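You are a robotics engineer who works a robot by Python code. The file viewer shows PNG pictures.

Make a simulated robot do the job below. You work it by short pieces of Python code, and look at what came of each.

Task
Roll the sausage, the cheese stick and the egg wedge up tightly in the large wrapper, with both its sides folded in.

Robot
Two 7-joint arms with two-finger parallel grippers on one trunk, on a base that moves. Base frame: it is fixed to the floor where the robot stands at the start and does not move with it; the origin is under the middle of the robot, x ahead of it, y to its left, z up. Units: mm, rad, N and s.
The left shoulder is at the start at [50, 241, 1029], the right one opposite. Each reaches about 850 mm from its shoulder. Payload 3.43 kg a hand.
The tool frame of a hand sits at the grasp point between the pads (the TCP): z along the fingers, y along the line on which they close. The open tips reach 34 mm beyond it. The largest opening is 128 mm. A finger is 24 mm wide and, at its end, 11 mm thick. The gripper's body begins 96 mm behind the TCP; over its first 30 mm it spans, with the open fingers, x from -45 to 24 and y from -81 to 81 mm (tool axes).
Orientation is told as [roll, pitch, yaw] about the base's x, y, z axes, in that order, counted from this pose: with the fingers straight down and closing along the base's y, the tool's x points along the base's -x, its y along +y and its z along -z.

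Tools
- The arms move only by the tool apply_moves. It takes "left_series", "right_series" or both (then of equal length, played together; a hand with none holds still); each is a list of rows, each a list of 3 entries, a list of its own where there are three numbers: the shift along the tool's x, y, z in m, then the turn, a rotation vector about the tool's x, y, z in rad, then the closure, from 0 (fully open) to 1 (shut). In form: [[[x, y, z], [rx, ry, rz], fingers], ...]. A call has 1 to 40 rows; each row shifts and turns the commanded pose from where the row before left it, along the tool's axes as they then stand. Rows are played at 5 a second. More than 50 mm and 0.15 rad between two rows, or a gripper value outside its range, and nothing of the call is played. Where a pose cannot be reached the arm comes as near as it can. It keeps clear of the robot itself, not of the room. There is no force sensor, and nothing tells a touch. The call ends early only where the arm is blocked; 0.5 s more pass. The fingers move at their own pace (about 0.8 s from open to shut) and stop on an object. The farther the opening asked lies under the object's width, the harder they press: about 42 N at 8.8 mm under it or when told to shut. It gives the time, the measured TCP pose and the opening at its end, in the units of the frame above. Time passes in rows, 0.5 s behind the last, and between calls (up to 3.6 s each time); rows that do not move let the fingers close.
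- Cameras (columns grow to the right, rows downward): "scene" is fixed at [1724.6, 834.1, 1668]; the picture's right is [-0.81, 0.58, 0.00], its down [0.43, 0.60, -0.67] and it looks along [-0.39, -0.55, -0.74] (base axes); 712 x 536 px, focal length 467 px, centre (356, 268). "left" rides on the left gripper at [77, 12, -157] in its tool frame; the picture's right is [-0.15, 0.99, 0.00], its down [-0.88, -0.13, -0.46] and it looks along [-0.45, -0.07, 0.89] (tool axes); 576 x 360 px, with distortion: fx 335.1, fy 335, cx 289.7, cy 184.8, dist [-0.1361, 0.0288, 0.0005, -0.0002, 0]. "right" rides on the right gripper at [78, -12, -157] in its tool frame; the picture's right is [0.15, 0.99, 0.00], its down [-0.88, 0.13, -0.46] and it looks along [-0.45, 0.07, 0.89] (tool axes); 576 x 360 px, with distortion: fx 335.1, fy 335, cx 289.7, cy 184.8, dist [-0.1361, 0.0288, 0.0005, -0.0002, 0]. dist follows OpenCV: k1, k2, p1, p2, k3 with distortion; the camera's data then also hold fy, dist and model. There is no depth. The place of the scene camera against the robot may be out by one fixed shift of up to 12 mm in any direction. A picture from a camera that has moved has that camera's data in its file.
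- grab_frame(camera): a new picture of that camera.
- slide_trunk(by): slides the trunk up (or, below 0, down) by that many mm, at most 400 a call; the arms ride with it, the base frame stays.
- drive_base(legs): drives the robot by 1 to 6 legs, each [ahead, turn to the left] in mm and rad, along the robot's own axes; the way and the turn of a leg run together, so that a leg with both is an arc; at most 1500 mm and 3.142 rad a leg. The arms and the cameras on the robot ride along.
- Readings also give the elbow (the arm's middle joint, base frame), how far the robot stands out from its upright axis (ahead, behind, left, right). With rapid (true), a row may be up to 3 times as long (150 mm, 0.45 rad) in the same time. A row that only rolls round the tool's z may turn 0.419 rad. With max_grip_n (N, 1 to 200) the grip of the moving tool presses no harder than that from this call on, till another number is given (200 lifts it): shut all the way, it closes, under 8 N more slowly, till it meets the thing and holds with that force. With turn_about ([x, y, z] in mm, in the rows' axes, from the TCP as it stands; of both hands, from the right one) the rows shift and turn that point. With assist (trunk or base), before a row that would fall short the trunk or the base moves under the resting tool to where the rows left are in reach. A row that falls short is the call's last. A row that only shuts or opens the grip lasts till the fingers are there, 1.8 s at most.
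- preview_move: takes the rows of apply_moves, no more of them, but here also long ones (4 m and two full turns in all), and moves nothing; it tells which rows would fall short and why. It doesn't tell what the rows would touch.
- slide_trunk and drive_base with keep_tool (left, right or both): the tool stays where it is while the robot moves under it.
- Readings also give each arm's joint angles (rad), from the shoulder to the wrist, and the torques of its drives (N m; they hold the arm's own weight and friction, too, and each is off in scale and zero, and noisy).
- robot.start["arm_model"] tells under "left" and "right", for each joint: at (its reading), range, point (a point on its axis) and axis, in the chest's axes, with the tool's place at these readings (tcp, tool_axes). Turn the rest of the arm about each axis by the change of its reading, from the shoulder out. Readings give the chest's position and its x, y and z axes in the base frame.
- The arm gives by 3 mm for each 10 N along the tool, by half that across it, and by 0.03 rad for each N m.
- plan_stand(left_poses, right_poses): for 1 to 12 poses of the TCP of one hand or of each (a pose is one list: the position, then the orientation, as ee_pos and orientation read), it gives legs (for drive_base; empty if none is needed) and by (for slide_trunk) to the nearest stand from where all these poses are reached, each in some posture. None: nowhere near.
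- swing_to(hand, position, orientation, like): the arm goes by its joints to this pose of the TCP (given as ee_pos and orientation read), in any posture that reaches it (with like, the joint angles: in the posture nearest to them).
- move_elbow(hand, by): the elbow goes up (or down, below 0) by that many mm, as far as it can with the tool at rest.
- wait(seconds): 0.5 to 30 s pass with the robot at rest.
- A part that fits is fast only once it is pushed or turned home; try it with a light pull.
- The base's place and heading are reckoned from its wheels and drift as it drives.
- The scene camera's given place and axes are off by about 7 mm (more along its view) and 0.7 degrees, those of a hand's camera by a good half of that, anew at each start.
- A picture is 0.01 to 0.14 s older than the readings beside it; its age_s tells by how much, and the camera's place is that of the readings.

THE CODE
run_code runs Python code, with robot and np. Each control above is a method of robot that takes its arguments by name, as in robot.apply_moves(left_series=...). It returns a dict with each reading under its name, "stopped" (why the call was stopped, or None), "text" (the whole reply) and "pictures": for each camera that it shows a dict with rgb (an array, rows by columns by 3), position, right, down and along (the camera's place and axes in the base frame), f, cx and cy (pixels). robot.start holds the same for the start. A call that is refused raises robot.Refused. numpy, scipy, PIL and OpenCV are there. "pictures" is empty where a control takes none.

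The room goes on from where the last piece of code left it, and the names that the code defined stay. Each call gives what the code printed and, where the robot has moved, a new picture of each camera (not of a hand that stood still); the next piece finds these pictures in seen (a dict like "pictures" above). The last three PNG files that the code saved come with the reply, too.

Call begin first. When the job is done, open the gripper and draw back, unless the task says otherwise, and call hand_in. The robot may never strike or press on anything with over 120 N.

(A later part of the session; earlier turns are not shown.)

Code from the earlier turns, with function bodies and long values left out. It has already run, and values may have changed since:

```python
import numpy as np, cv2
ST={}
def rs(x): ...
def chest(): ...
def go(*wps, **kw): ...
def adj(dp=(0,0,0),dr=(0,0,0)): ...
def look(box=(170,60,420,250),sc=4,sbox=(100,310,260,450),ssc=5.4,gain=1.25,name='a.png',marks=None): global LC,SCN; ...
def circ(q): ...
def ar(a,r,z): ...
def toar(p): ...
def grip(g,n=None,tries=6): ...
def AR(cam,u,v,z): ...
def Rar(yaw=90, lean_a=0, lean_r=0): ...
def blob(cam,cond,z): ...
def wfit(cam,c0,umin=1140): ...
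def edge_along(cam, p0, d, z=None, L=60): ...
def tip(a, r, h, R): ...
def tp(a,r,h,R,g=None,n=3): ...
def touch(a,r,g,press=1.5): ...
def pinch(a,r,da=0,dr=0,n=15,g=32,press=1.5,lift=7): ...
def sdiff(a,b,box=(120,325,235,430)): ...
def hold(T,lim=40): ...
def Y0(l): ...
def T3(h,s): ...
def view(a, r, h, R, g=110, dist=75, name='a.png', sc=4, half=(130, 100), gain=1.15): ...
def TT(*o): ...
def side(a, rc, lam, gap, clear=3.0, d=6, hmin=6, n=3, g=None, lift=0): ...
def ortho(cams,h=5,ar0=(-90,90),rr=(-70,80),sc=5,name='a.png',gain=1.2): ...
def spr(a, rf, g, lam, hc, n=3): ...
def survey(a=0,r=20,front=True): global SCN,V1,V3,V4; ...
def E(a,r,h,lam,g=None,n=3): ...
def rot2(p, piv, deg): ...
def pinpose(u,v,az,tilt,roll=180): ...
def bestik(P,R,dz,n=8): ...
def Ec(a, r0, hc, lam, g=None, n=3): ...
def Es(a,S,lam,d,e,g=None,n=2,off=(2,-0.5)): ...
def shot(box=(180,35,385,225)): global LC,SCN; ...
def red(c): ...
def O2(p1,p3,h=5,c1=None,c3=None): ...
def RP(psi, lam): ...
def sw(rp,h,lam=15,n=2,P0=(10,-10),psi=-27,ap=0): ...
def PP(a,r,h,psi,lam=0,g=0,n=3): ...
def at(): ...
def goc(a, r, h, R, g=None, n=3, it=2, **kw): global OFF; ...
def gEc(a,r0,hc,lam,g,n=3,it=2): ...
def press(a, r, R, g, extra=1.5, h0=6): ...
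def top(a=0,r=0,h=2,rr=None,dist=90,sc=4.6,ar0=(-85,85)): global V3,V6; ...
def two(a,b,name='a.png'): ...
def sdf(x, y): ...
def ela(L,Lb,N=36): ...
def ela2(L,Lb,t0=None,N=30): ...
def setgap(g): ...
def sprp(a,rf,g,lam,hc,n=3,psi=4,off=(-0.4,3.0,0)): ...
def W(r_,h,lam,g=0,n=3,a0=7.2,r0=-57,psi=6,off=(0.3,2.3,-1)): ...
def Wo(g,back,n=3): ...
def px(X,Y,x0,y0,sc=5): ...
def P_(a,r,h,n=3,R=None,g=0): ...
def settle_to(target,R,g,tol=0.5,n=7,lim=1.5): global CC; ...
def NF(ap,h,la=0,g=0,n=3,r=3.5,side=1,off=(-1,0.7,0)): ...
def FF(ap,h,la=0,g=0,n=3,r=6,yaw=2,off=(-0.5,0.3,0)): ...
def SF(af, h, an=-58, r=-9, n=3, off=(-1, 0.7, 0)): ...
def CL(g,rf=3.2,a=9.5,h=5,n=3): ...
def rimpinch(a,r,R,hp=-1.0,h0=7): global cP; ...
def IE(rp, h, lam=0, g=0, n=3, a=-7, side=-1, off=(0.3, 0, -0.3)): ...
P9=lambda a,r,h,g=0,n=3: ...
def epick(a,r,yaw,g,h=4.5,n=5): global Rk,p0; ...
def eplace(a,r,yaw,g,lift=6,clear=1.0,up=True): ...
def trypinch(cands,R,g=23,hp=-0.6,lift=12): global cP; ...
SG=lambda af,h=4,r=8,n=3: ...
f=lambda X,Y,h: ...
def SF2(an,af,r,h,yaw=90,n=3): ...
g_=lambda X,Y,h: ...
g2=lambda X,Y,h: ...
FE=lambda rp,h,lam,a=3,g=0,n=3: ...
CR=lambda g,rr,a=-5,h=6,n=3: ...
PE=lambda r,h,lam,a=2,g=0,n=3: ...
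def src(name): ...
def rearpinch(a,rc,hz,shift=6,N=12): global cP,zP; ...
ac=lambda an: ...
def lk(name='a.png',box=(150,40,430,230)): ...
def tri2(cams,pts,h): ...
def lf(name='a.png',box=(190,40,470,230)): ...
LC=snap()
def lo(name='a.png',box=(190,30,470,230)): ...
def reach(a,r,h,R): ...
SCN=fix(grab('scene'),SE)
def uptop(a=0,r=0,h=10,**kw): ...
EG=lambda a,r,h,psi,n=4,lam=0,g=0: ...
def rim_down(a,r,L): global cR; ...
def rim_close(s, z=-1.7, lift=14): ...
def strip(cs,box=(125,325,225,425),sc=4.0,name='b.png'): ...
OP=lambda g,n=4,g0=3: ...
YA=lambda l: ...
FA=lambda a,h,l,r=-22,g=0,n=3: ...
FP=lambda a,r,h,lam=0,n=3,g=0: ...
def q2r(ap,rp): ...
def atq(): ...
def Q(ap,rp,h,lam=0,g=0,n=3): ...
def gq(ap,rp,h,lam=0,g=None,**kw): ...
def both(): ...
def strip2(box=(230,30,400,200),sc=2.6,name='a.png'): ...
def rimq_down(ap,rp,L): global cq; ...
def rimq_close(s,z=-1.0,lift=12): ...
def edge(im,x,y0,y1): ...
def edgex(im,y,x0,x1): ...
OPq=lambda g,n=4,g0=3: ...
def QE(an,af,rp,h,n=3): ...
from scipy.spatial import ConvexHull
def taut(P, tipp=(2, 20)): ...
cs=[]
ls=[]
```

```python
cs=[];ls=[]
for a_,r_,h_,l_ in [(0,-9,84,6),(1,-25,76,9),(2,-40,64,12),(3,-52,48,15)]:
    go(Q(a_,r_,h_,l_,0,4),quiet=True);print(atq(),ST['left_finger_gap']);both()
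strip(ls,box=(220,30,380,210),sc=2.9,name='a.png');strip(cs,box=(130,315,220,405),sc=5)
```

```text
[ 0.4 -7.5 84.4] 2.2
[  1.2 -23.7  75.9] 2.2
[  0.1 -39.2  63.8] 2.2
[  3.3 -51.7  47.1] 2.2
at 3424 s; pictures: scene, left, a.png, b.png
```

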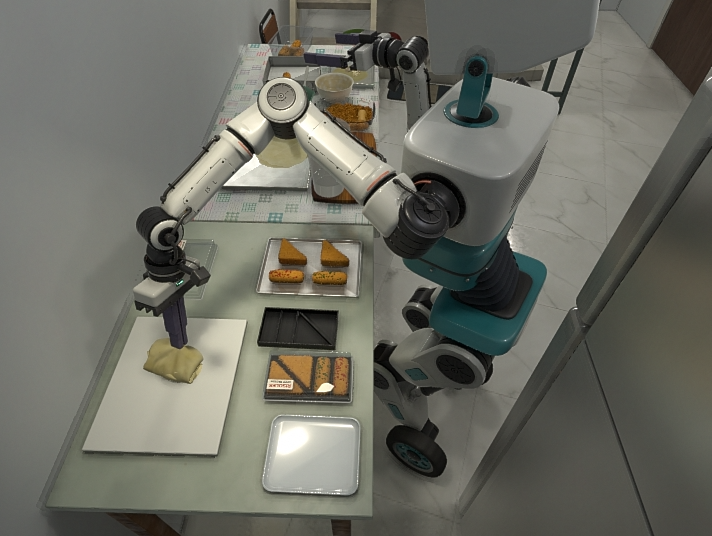

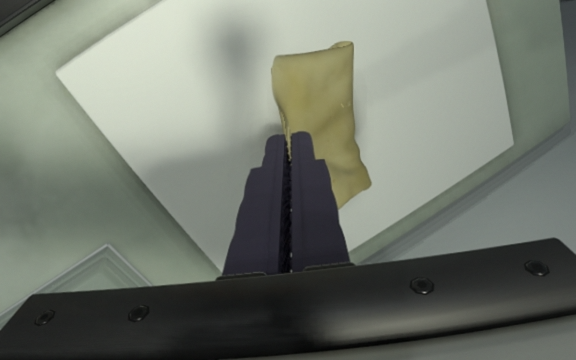

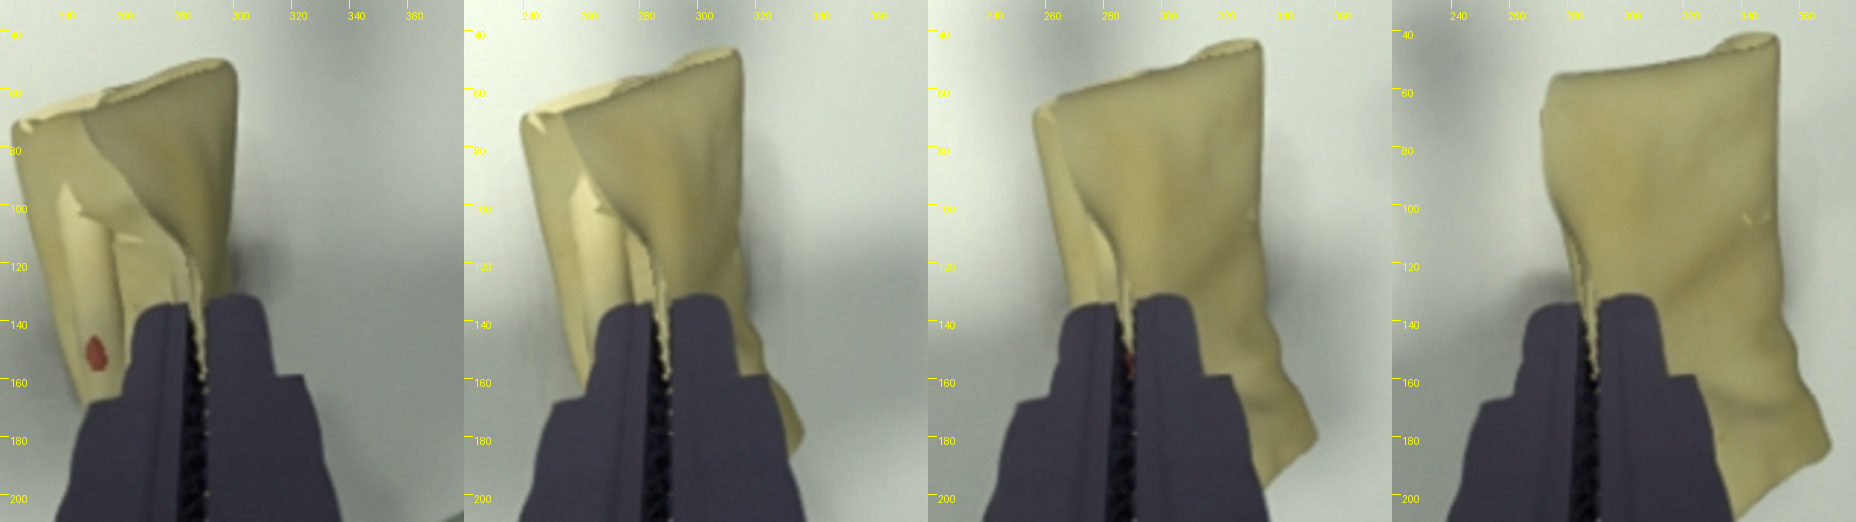

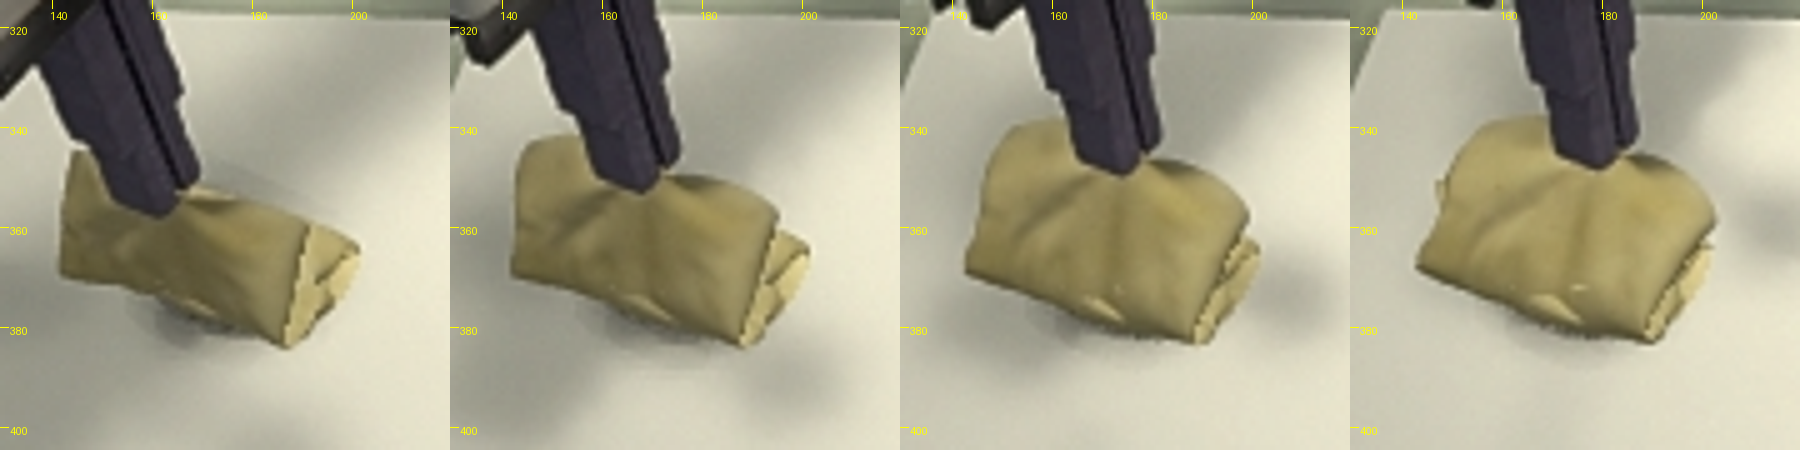

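```python
cs=[];ls=[]
for a_,r_,h_,l_ in [(3,-59,34,15),(3,-61,22,12),(3,-59,13,8)]:
    go(Q(a_,r_,h_,l_,0,4),quiet=True);print(atq(),ST['left_finger_gap']);both()
strip(ls,box=(240,20,420,230),sc=3.4,name='a.png');strip(cs,box=(130,315,220,405),sc=6.5)
```

```text
[  2.2 -58.   33.7] 2.2
[  3.2 -60.2  22.6] 2.2
[  3.1 -58.4  11.9] 2.2
at 3427 s; pictures: scene, left, a.png, b.png
```

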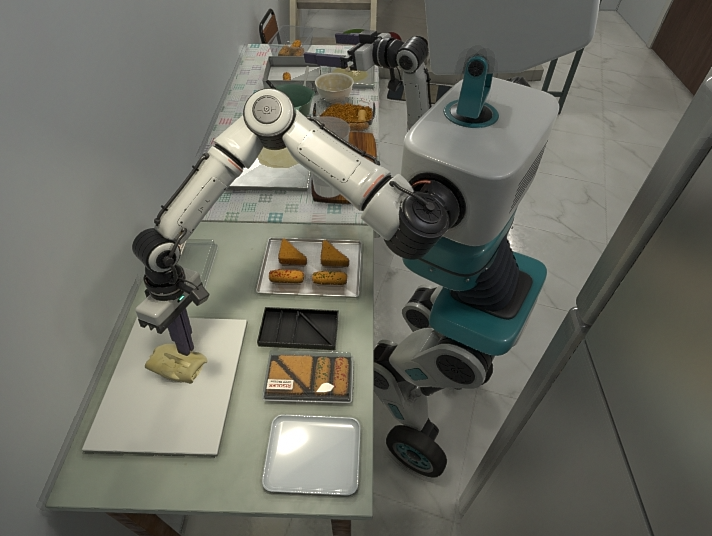

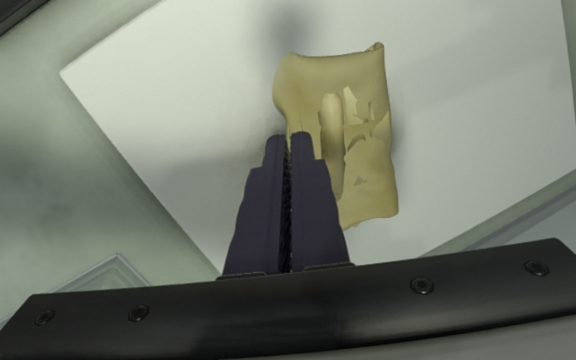

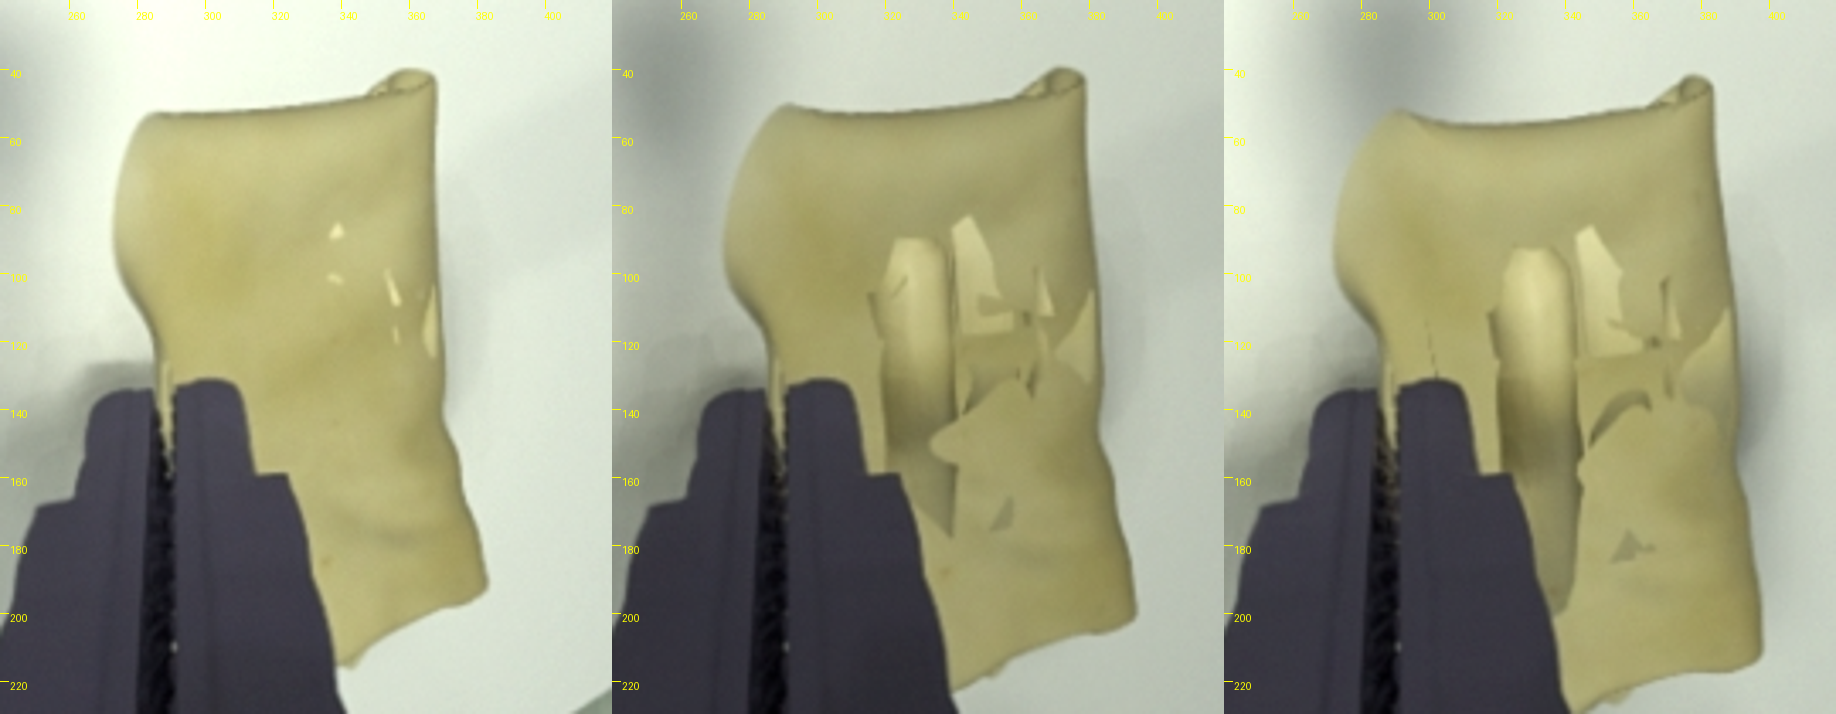

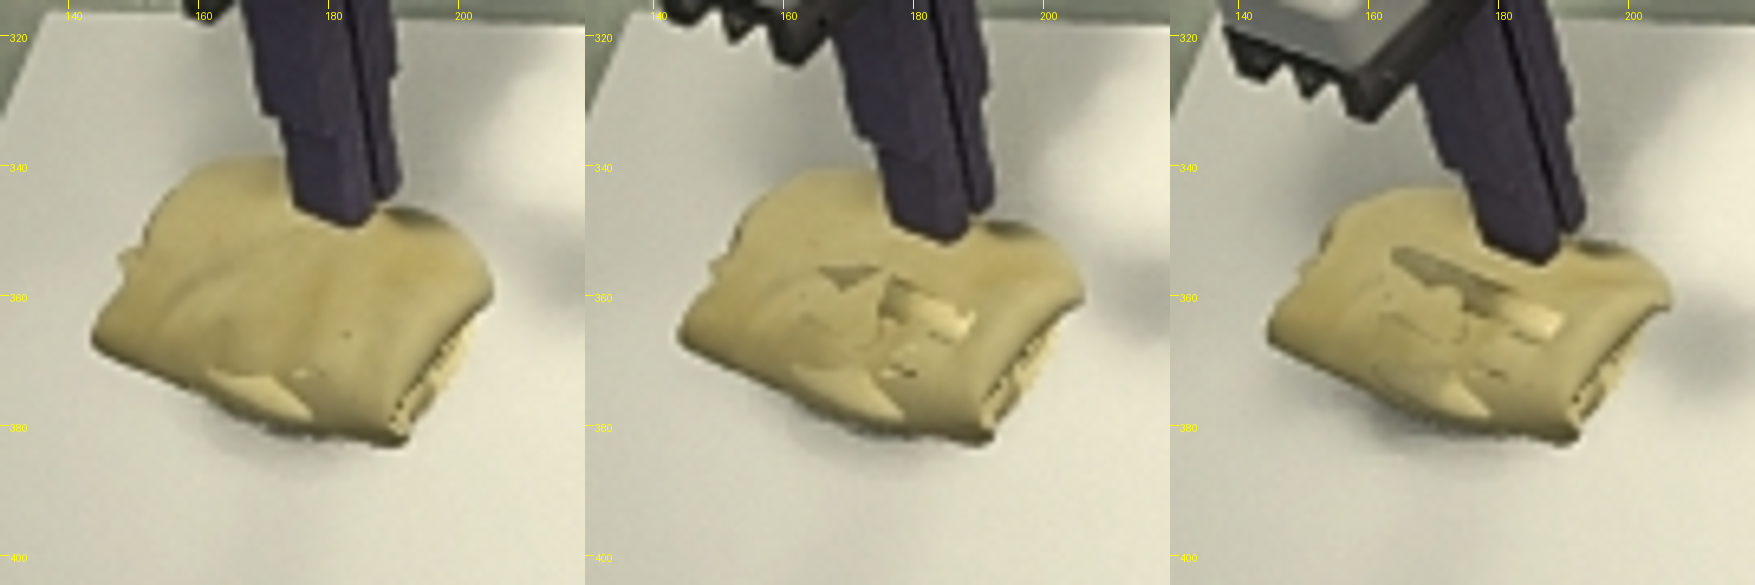

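```python
cs=[];ls=[]
go(Q(3,-57,8,12,0,4),quiet=True);print(atq());both()
go(Q(3,-62,8,8,12,3),Q(3,-68,8,4,24,3),Q(3,-68,8,4,24,2),quiet=True,max_grip_n=200);print(atq(),ST['left_finger_gap']);both()
go(Q(3,-70,16,4,24,6),Q(3,-74,45,2,24,6),quiet=True);both()
strip(ls,box=(240,20,440,230),sc=3.0,name='b.png')
uptop(5,-25,h=12,rr=(-85,35),sc=5.2)
```

```text
[  1.8 -56.4   7.3]
[  2.3 -67.7   7.6] 24.1
at 3439 s; pictures: scene, left, b.png, a.png
```

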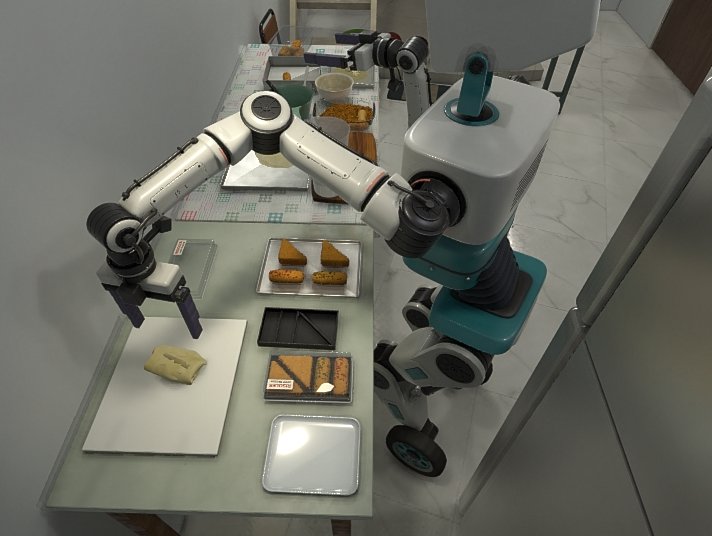

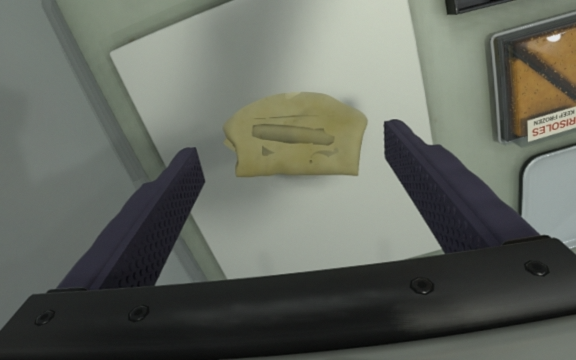

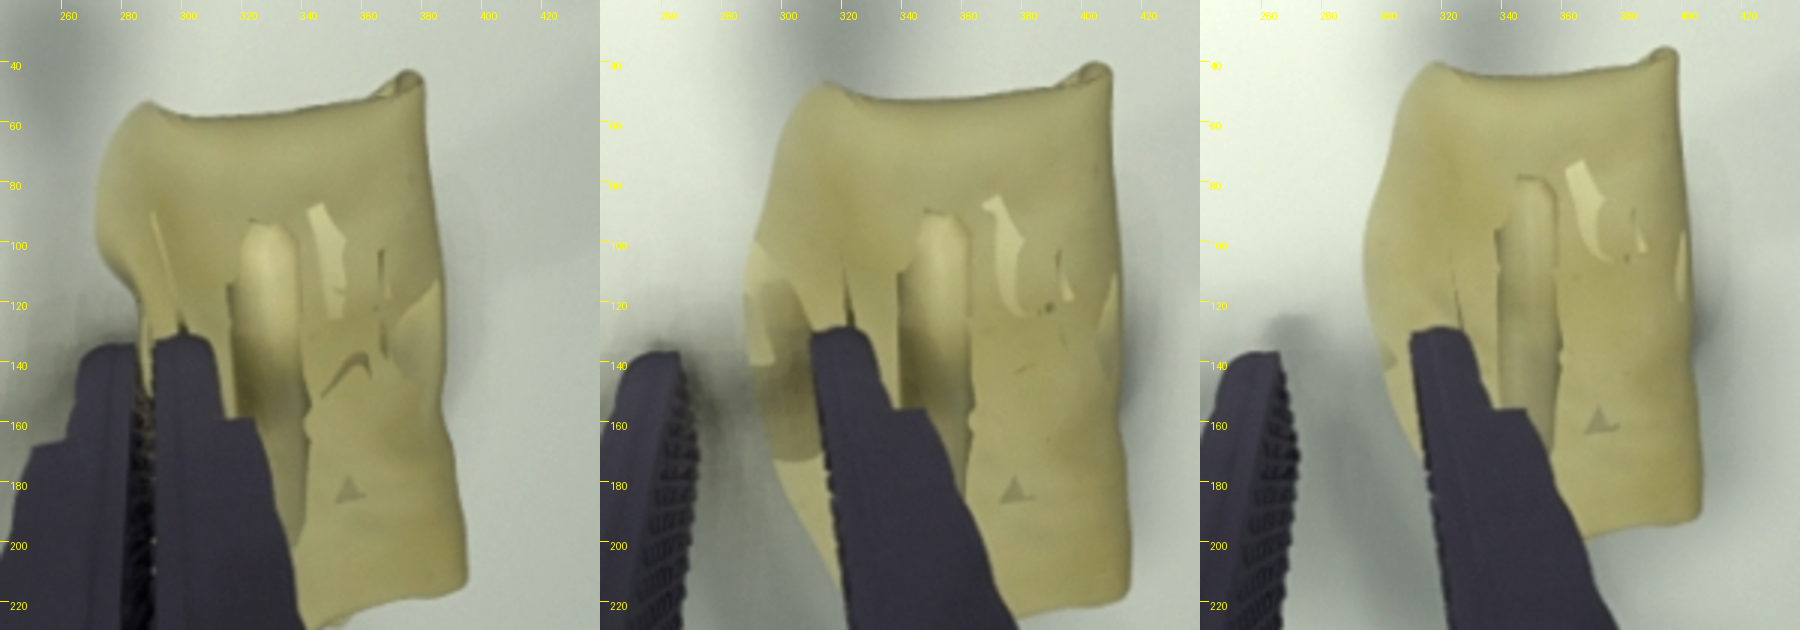

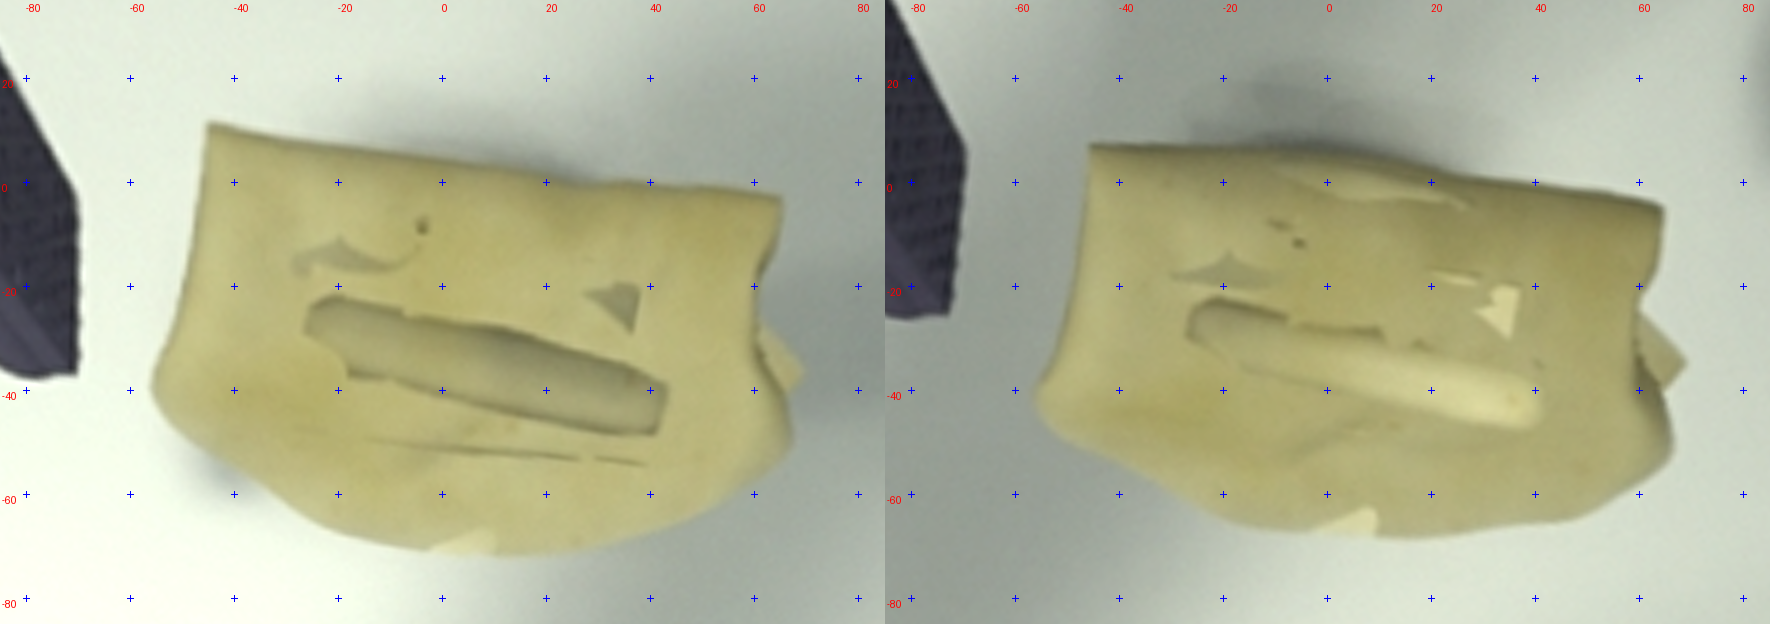

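```python
c1=view(5,-45,10,Rar(81,0,28),dist=60,name='b.png',sc=4.5,half=(130,80))
go(tp(-20,-25,95,Rar(40,0,0),110,5),quiet=True,astep=0.14)
c2=view(-25,-22,10,Rar(-9,27,0),dist=65,name='a.png',sc=5.5,half=(110,80))
print(ST['left_elbow'])
```

```text
[1425.1, 135.5, 1074.0]
at 3445 s; pictures: scene, left, b.png, a.png
```

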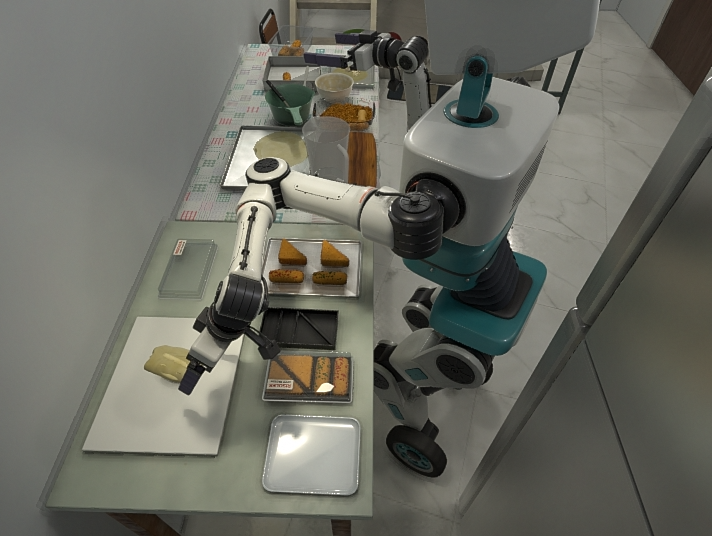

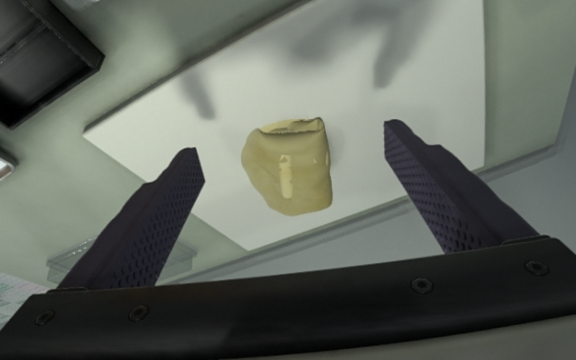

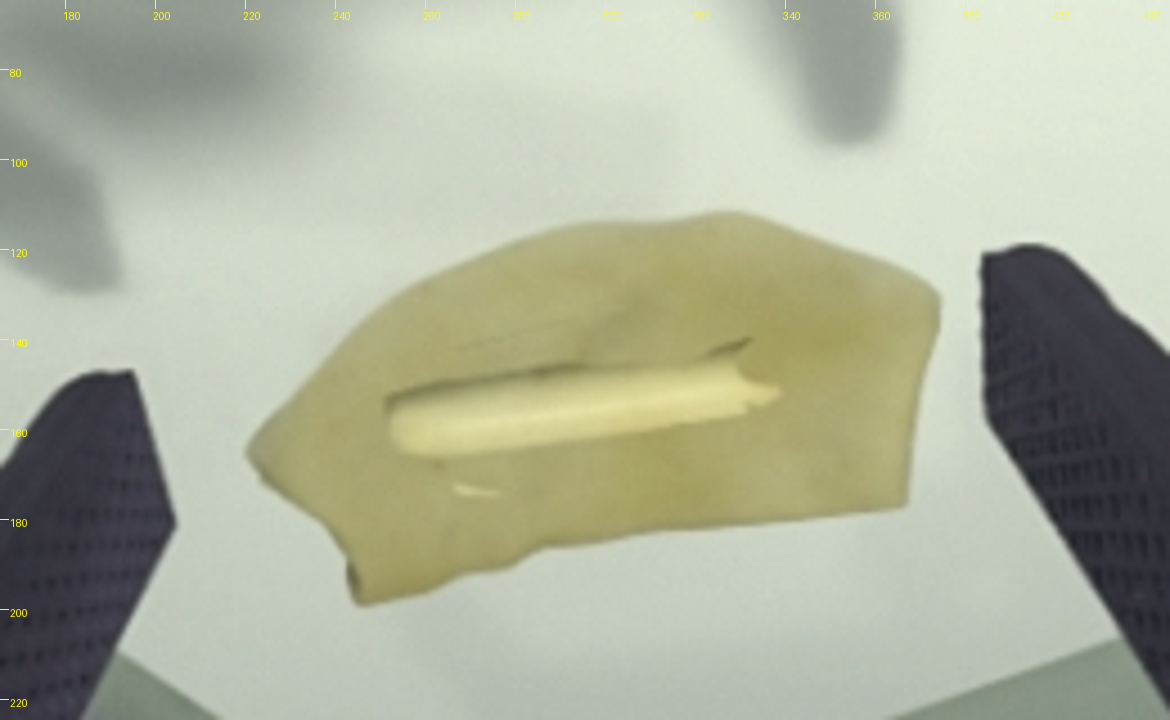

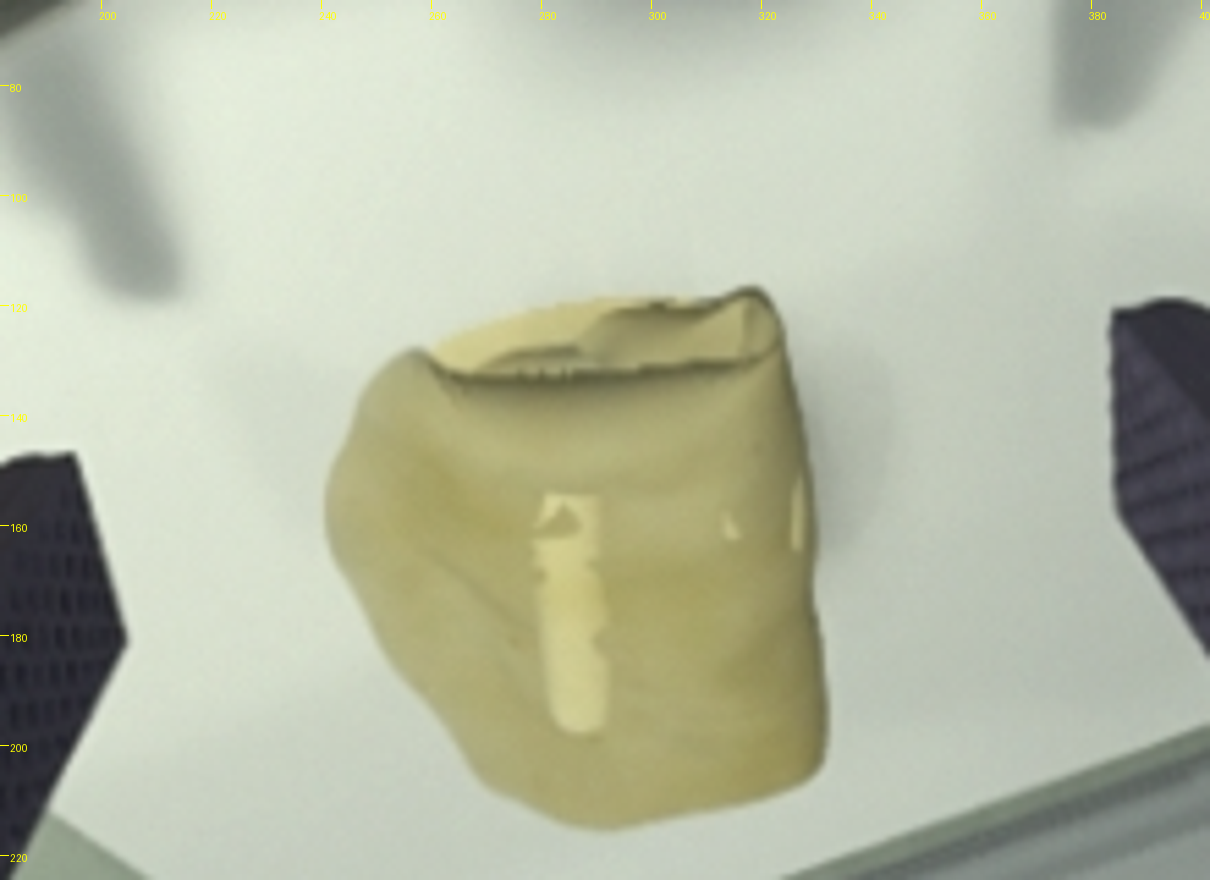

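```python
PSI=-10.0
go(tp(0,-22,85,RP(PSI,0),62,6),quiet=True,astep=0.12,max_grip_n=200);setgap(61)
print(ST['left_elbow'])
gq(2,-18.5,30,0,61,n=4,it=2)
cs=[];ls=[];both()
gq(2,-18.5,12,0,61,n=4,it=1);both()
x=q2r(2,-18.5);settle_to([x[0],x[1],4.0],RP(PSI,0),61,lim=2.5);both();print(atq())
strip(ls,box=(200,30,390,230),sc=3.2,name='a.png');strip(cs,box=(130,315,220,405),sc=6.5)
```

```text
gap set 61.3
[1456.2, 150.1, 1086.1]
at [  5.1 -21.7  30.2] off [1.6 2.3 1.7] gap 61.3
 q [  2.3 -18.1  30.2]
at [  4.2 -22.4  10.8] off [1.  2.  0.5] gap 61.3
 q [  1.5 -18.9  10.8]
settled [  3.1 -21.5   2.5]
[  0.3 -18.2   2.5]
at 3454 s; pictures: scene, left, a.png, b.png
```

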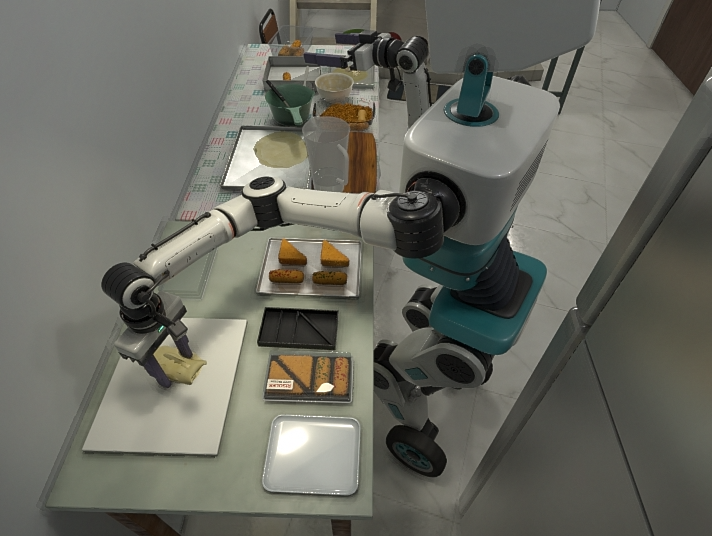

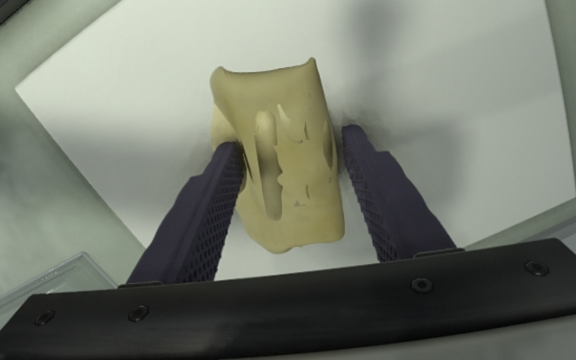

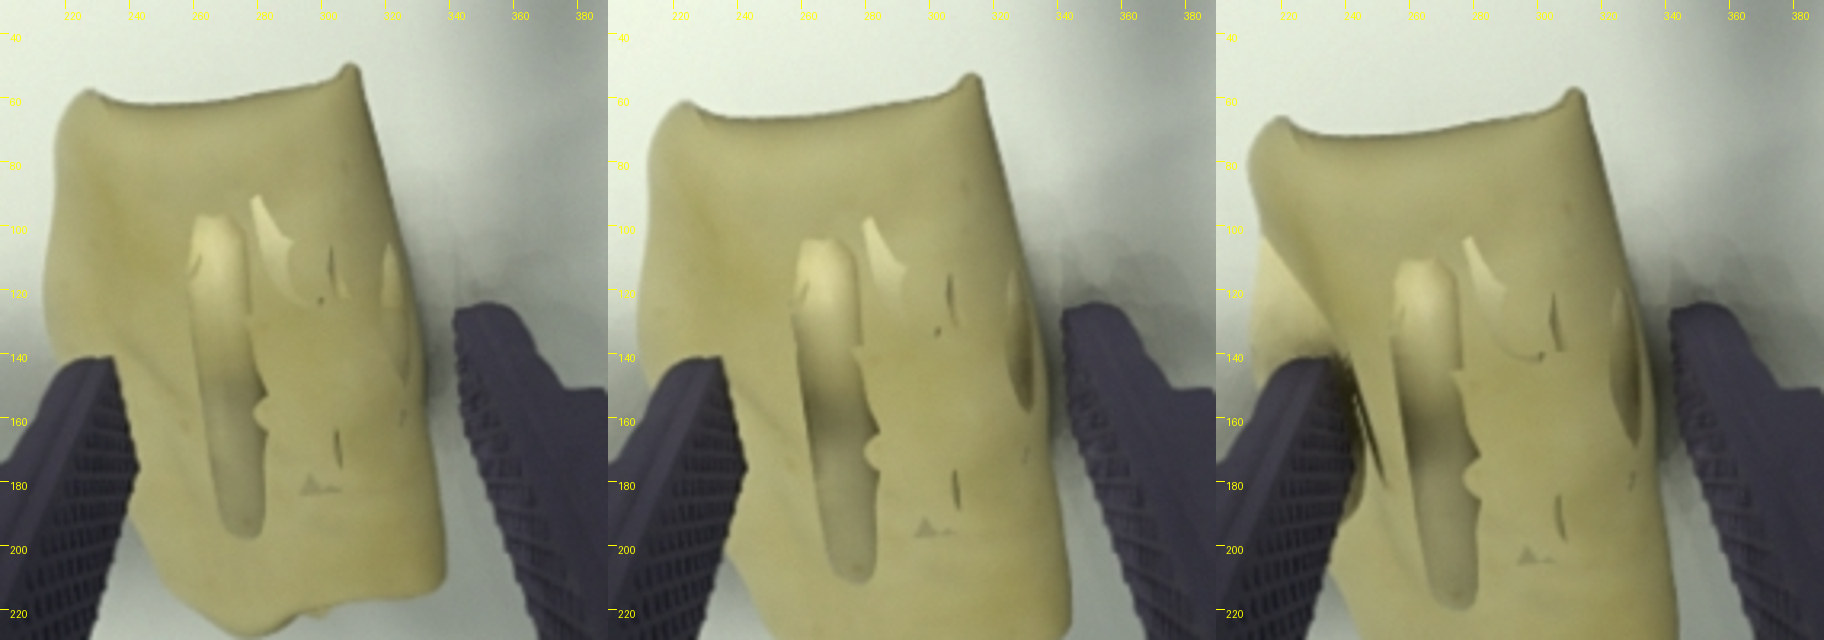

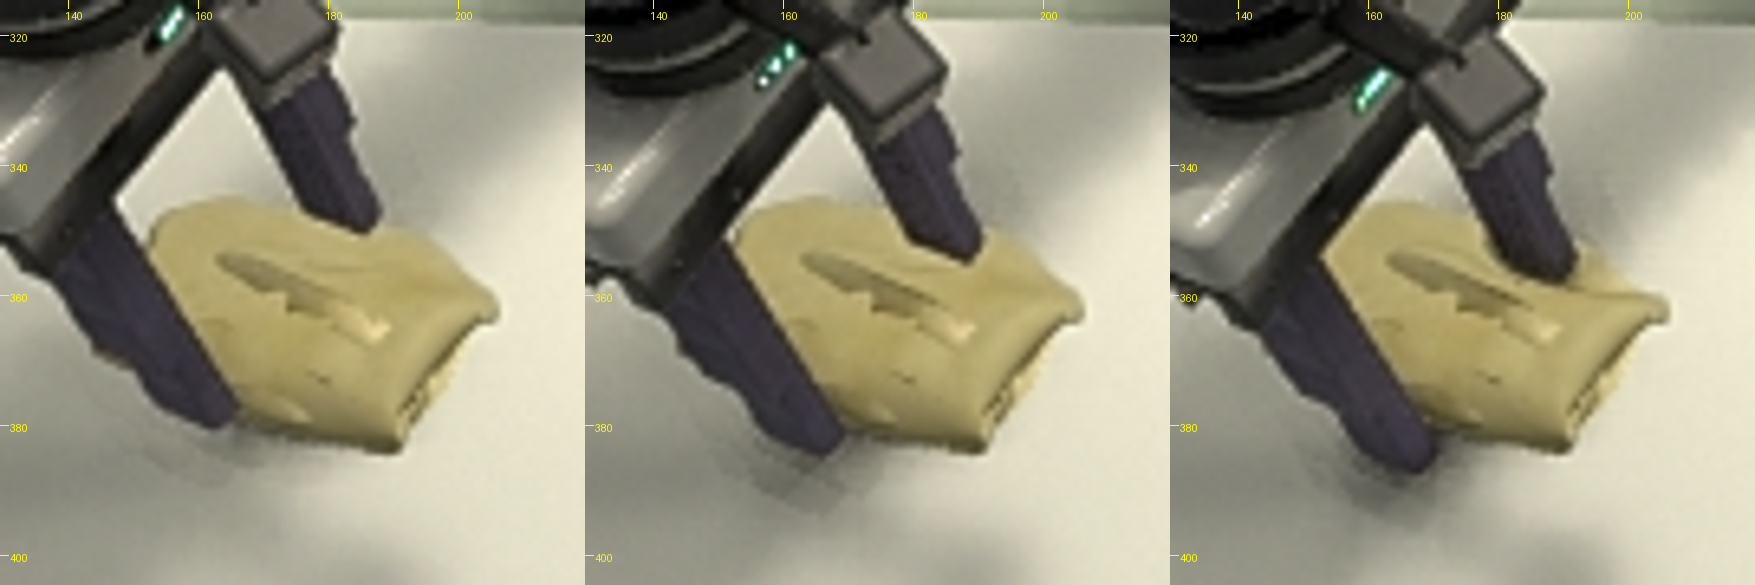

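```python
OFF=at()-CC
cs=[];ls=[]
go(Q(1.5,-17.5,4,0,56,3),Q(1.5,-16,4,0,52,3),Q(1.5,-16,4,0,52,3),quiet=True,max_grip_n=3);print(atq(),ST['left_finger_gap']);both()
grip(30,3,tries=8);print(atq());both()
strip(ls,box=(200,30,390,230),sc=4.2,name='a.png');strip(cs,box=(130,315,220,405),sc=7.5)
```

```text
[  3.8 -17.    5.8] 51.7
gap 45.2
[  1.6 -17.1   5.6]
at 3458 s; pictures: scene, left, a.png, b.png
```

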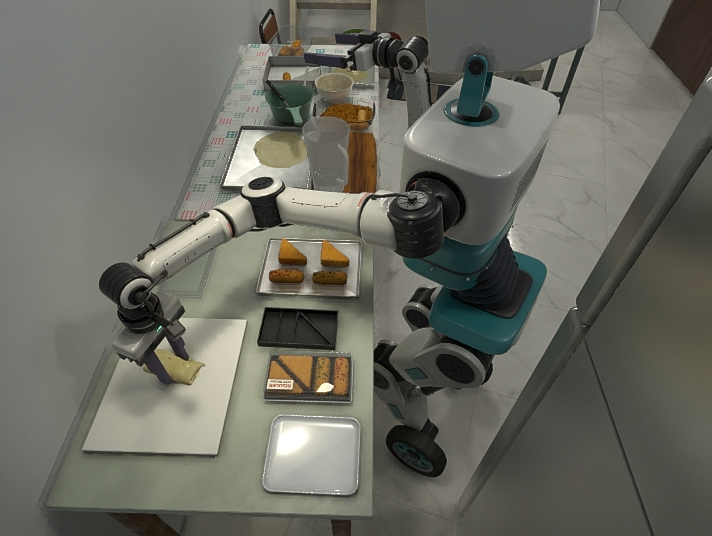

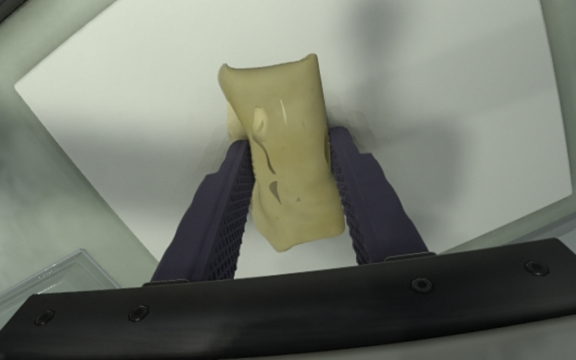

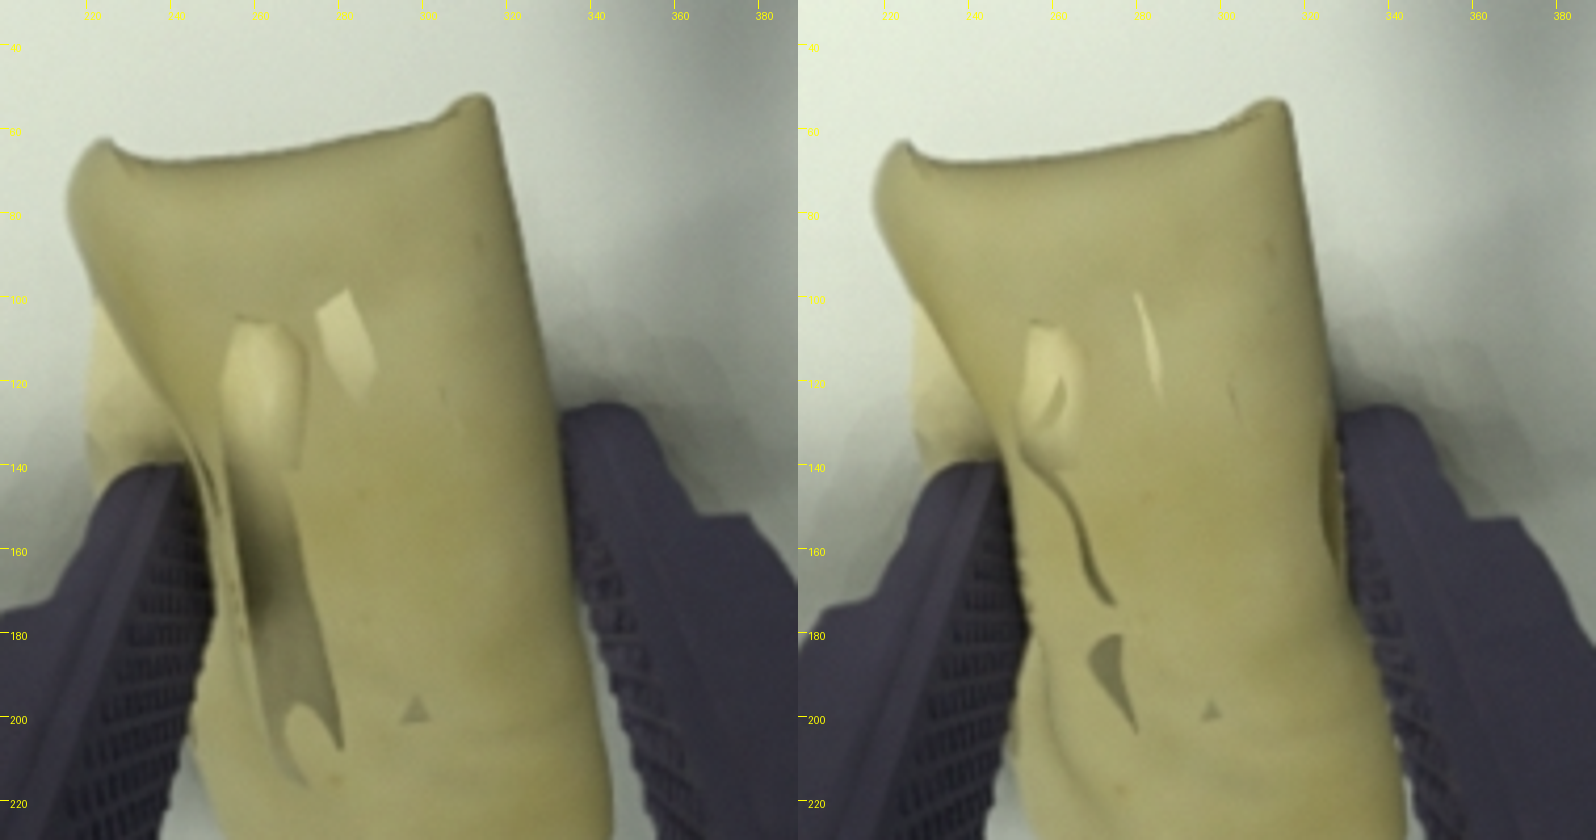

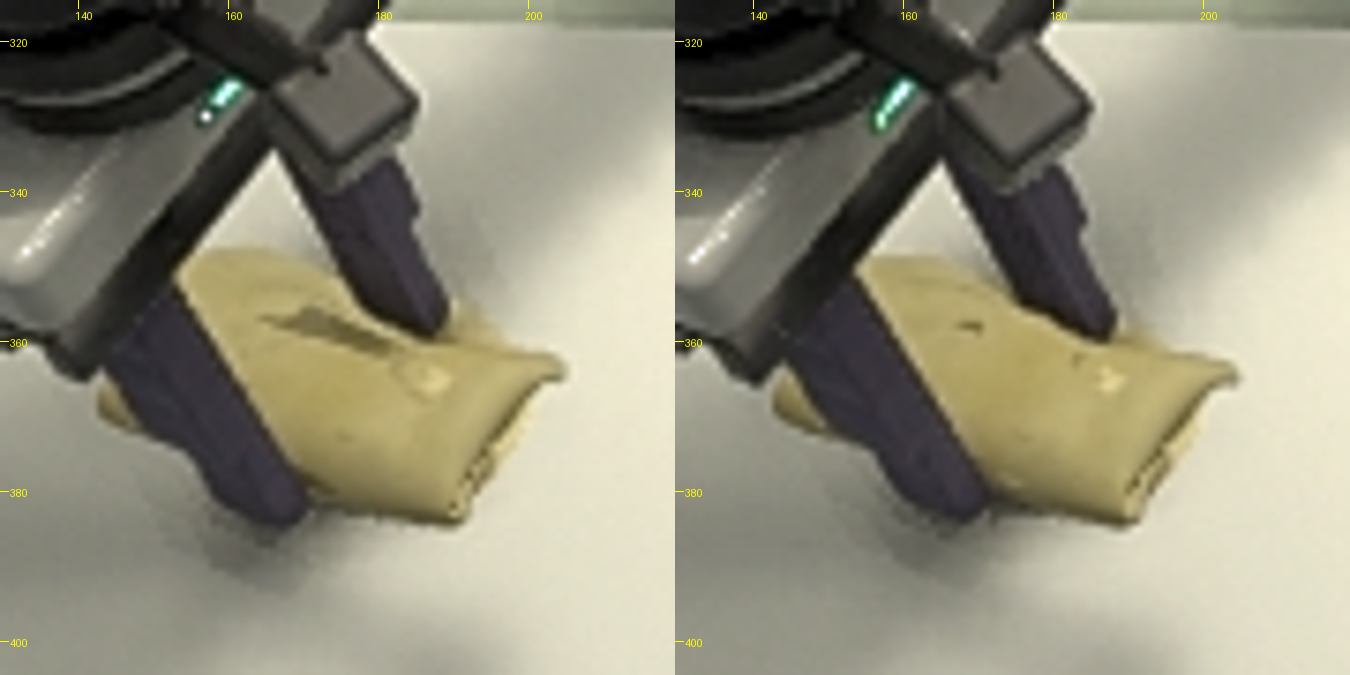

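```python
def SP(rs,hs,lam,n=4,ap=1.5,g=30):
    l=np.radians(lam)
    return Q(ap,rs+13.1*np.cos(l)+3*np.sin(l),hs+13.1*np.sin(l)-3*np.cos(l),lam,g,n)
def atS(lam):
    l=np.radians(lam);p=atq();return np.round([p[0],p[1]-13.1*np.cos(l)-3*np.sin(l),p[2]-13.1*np.sin(l)+3*np.cos(l)],1)
x=q2r(1.5,-18);print(reach(x[0],x[1],35,RP(PSI,45)))
OFF=at()-(np.r_[q2r(1.5,-16),4]-OFF)
cs=[];ls=[]
go(SP(-30,16,0,5),SP(-30,28,5,5),quiet=True);print(atS(5),ST['left_finger_gap']);both()
go(SP(-30,30,25,6),quiet=True,astep=0.08);print(atS(25),ST['left_finger_gap'],ST['left_elbow']);both()
go(SP(-30,31,44,6),quiet=True,astep=0.08);print(atS(44),ST['left_finger_gap'],ST['left_elbow']);both()
strip(ls,box=(200,30,390,230),sc=3.2,name='a.png');strip(cs,box=(130,310,220,400),sc=6.5)
```

```text
every row is in reach
[  1.9 -29.   27.5] 33.4
[  1.7 -29.8  29.9] 30.4 [1349.3, 131.4, 1008.2]
[  2.7 -29.1  30.9] 30.4 [1339.5, 219.8, 874.3]
at 3465 s; pictures: scene, left, a.png, b.png
```

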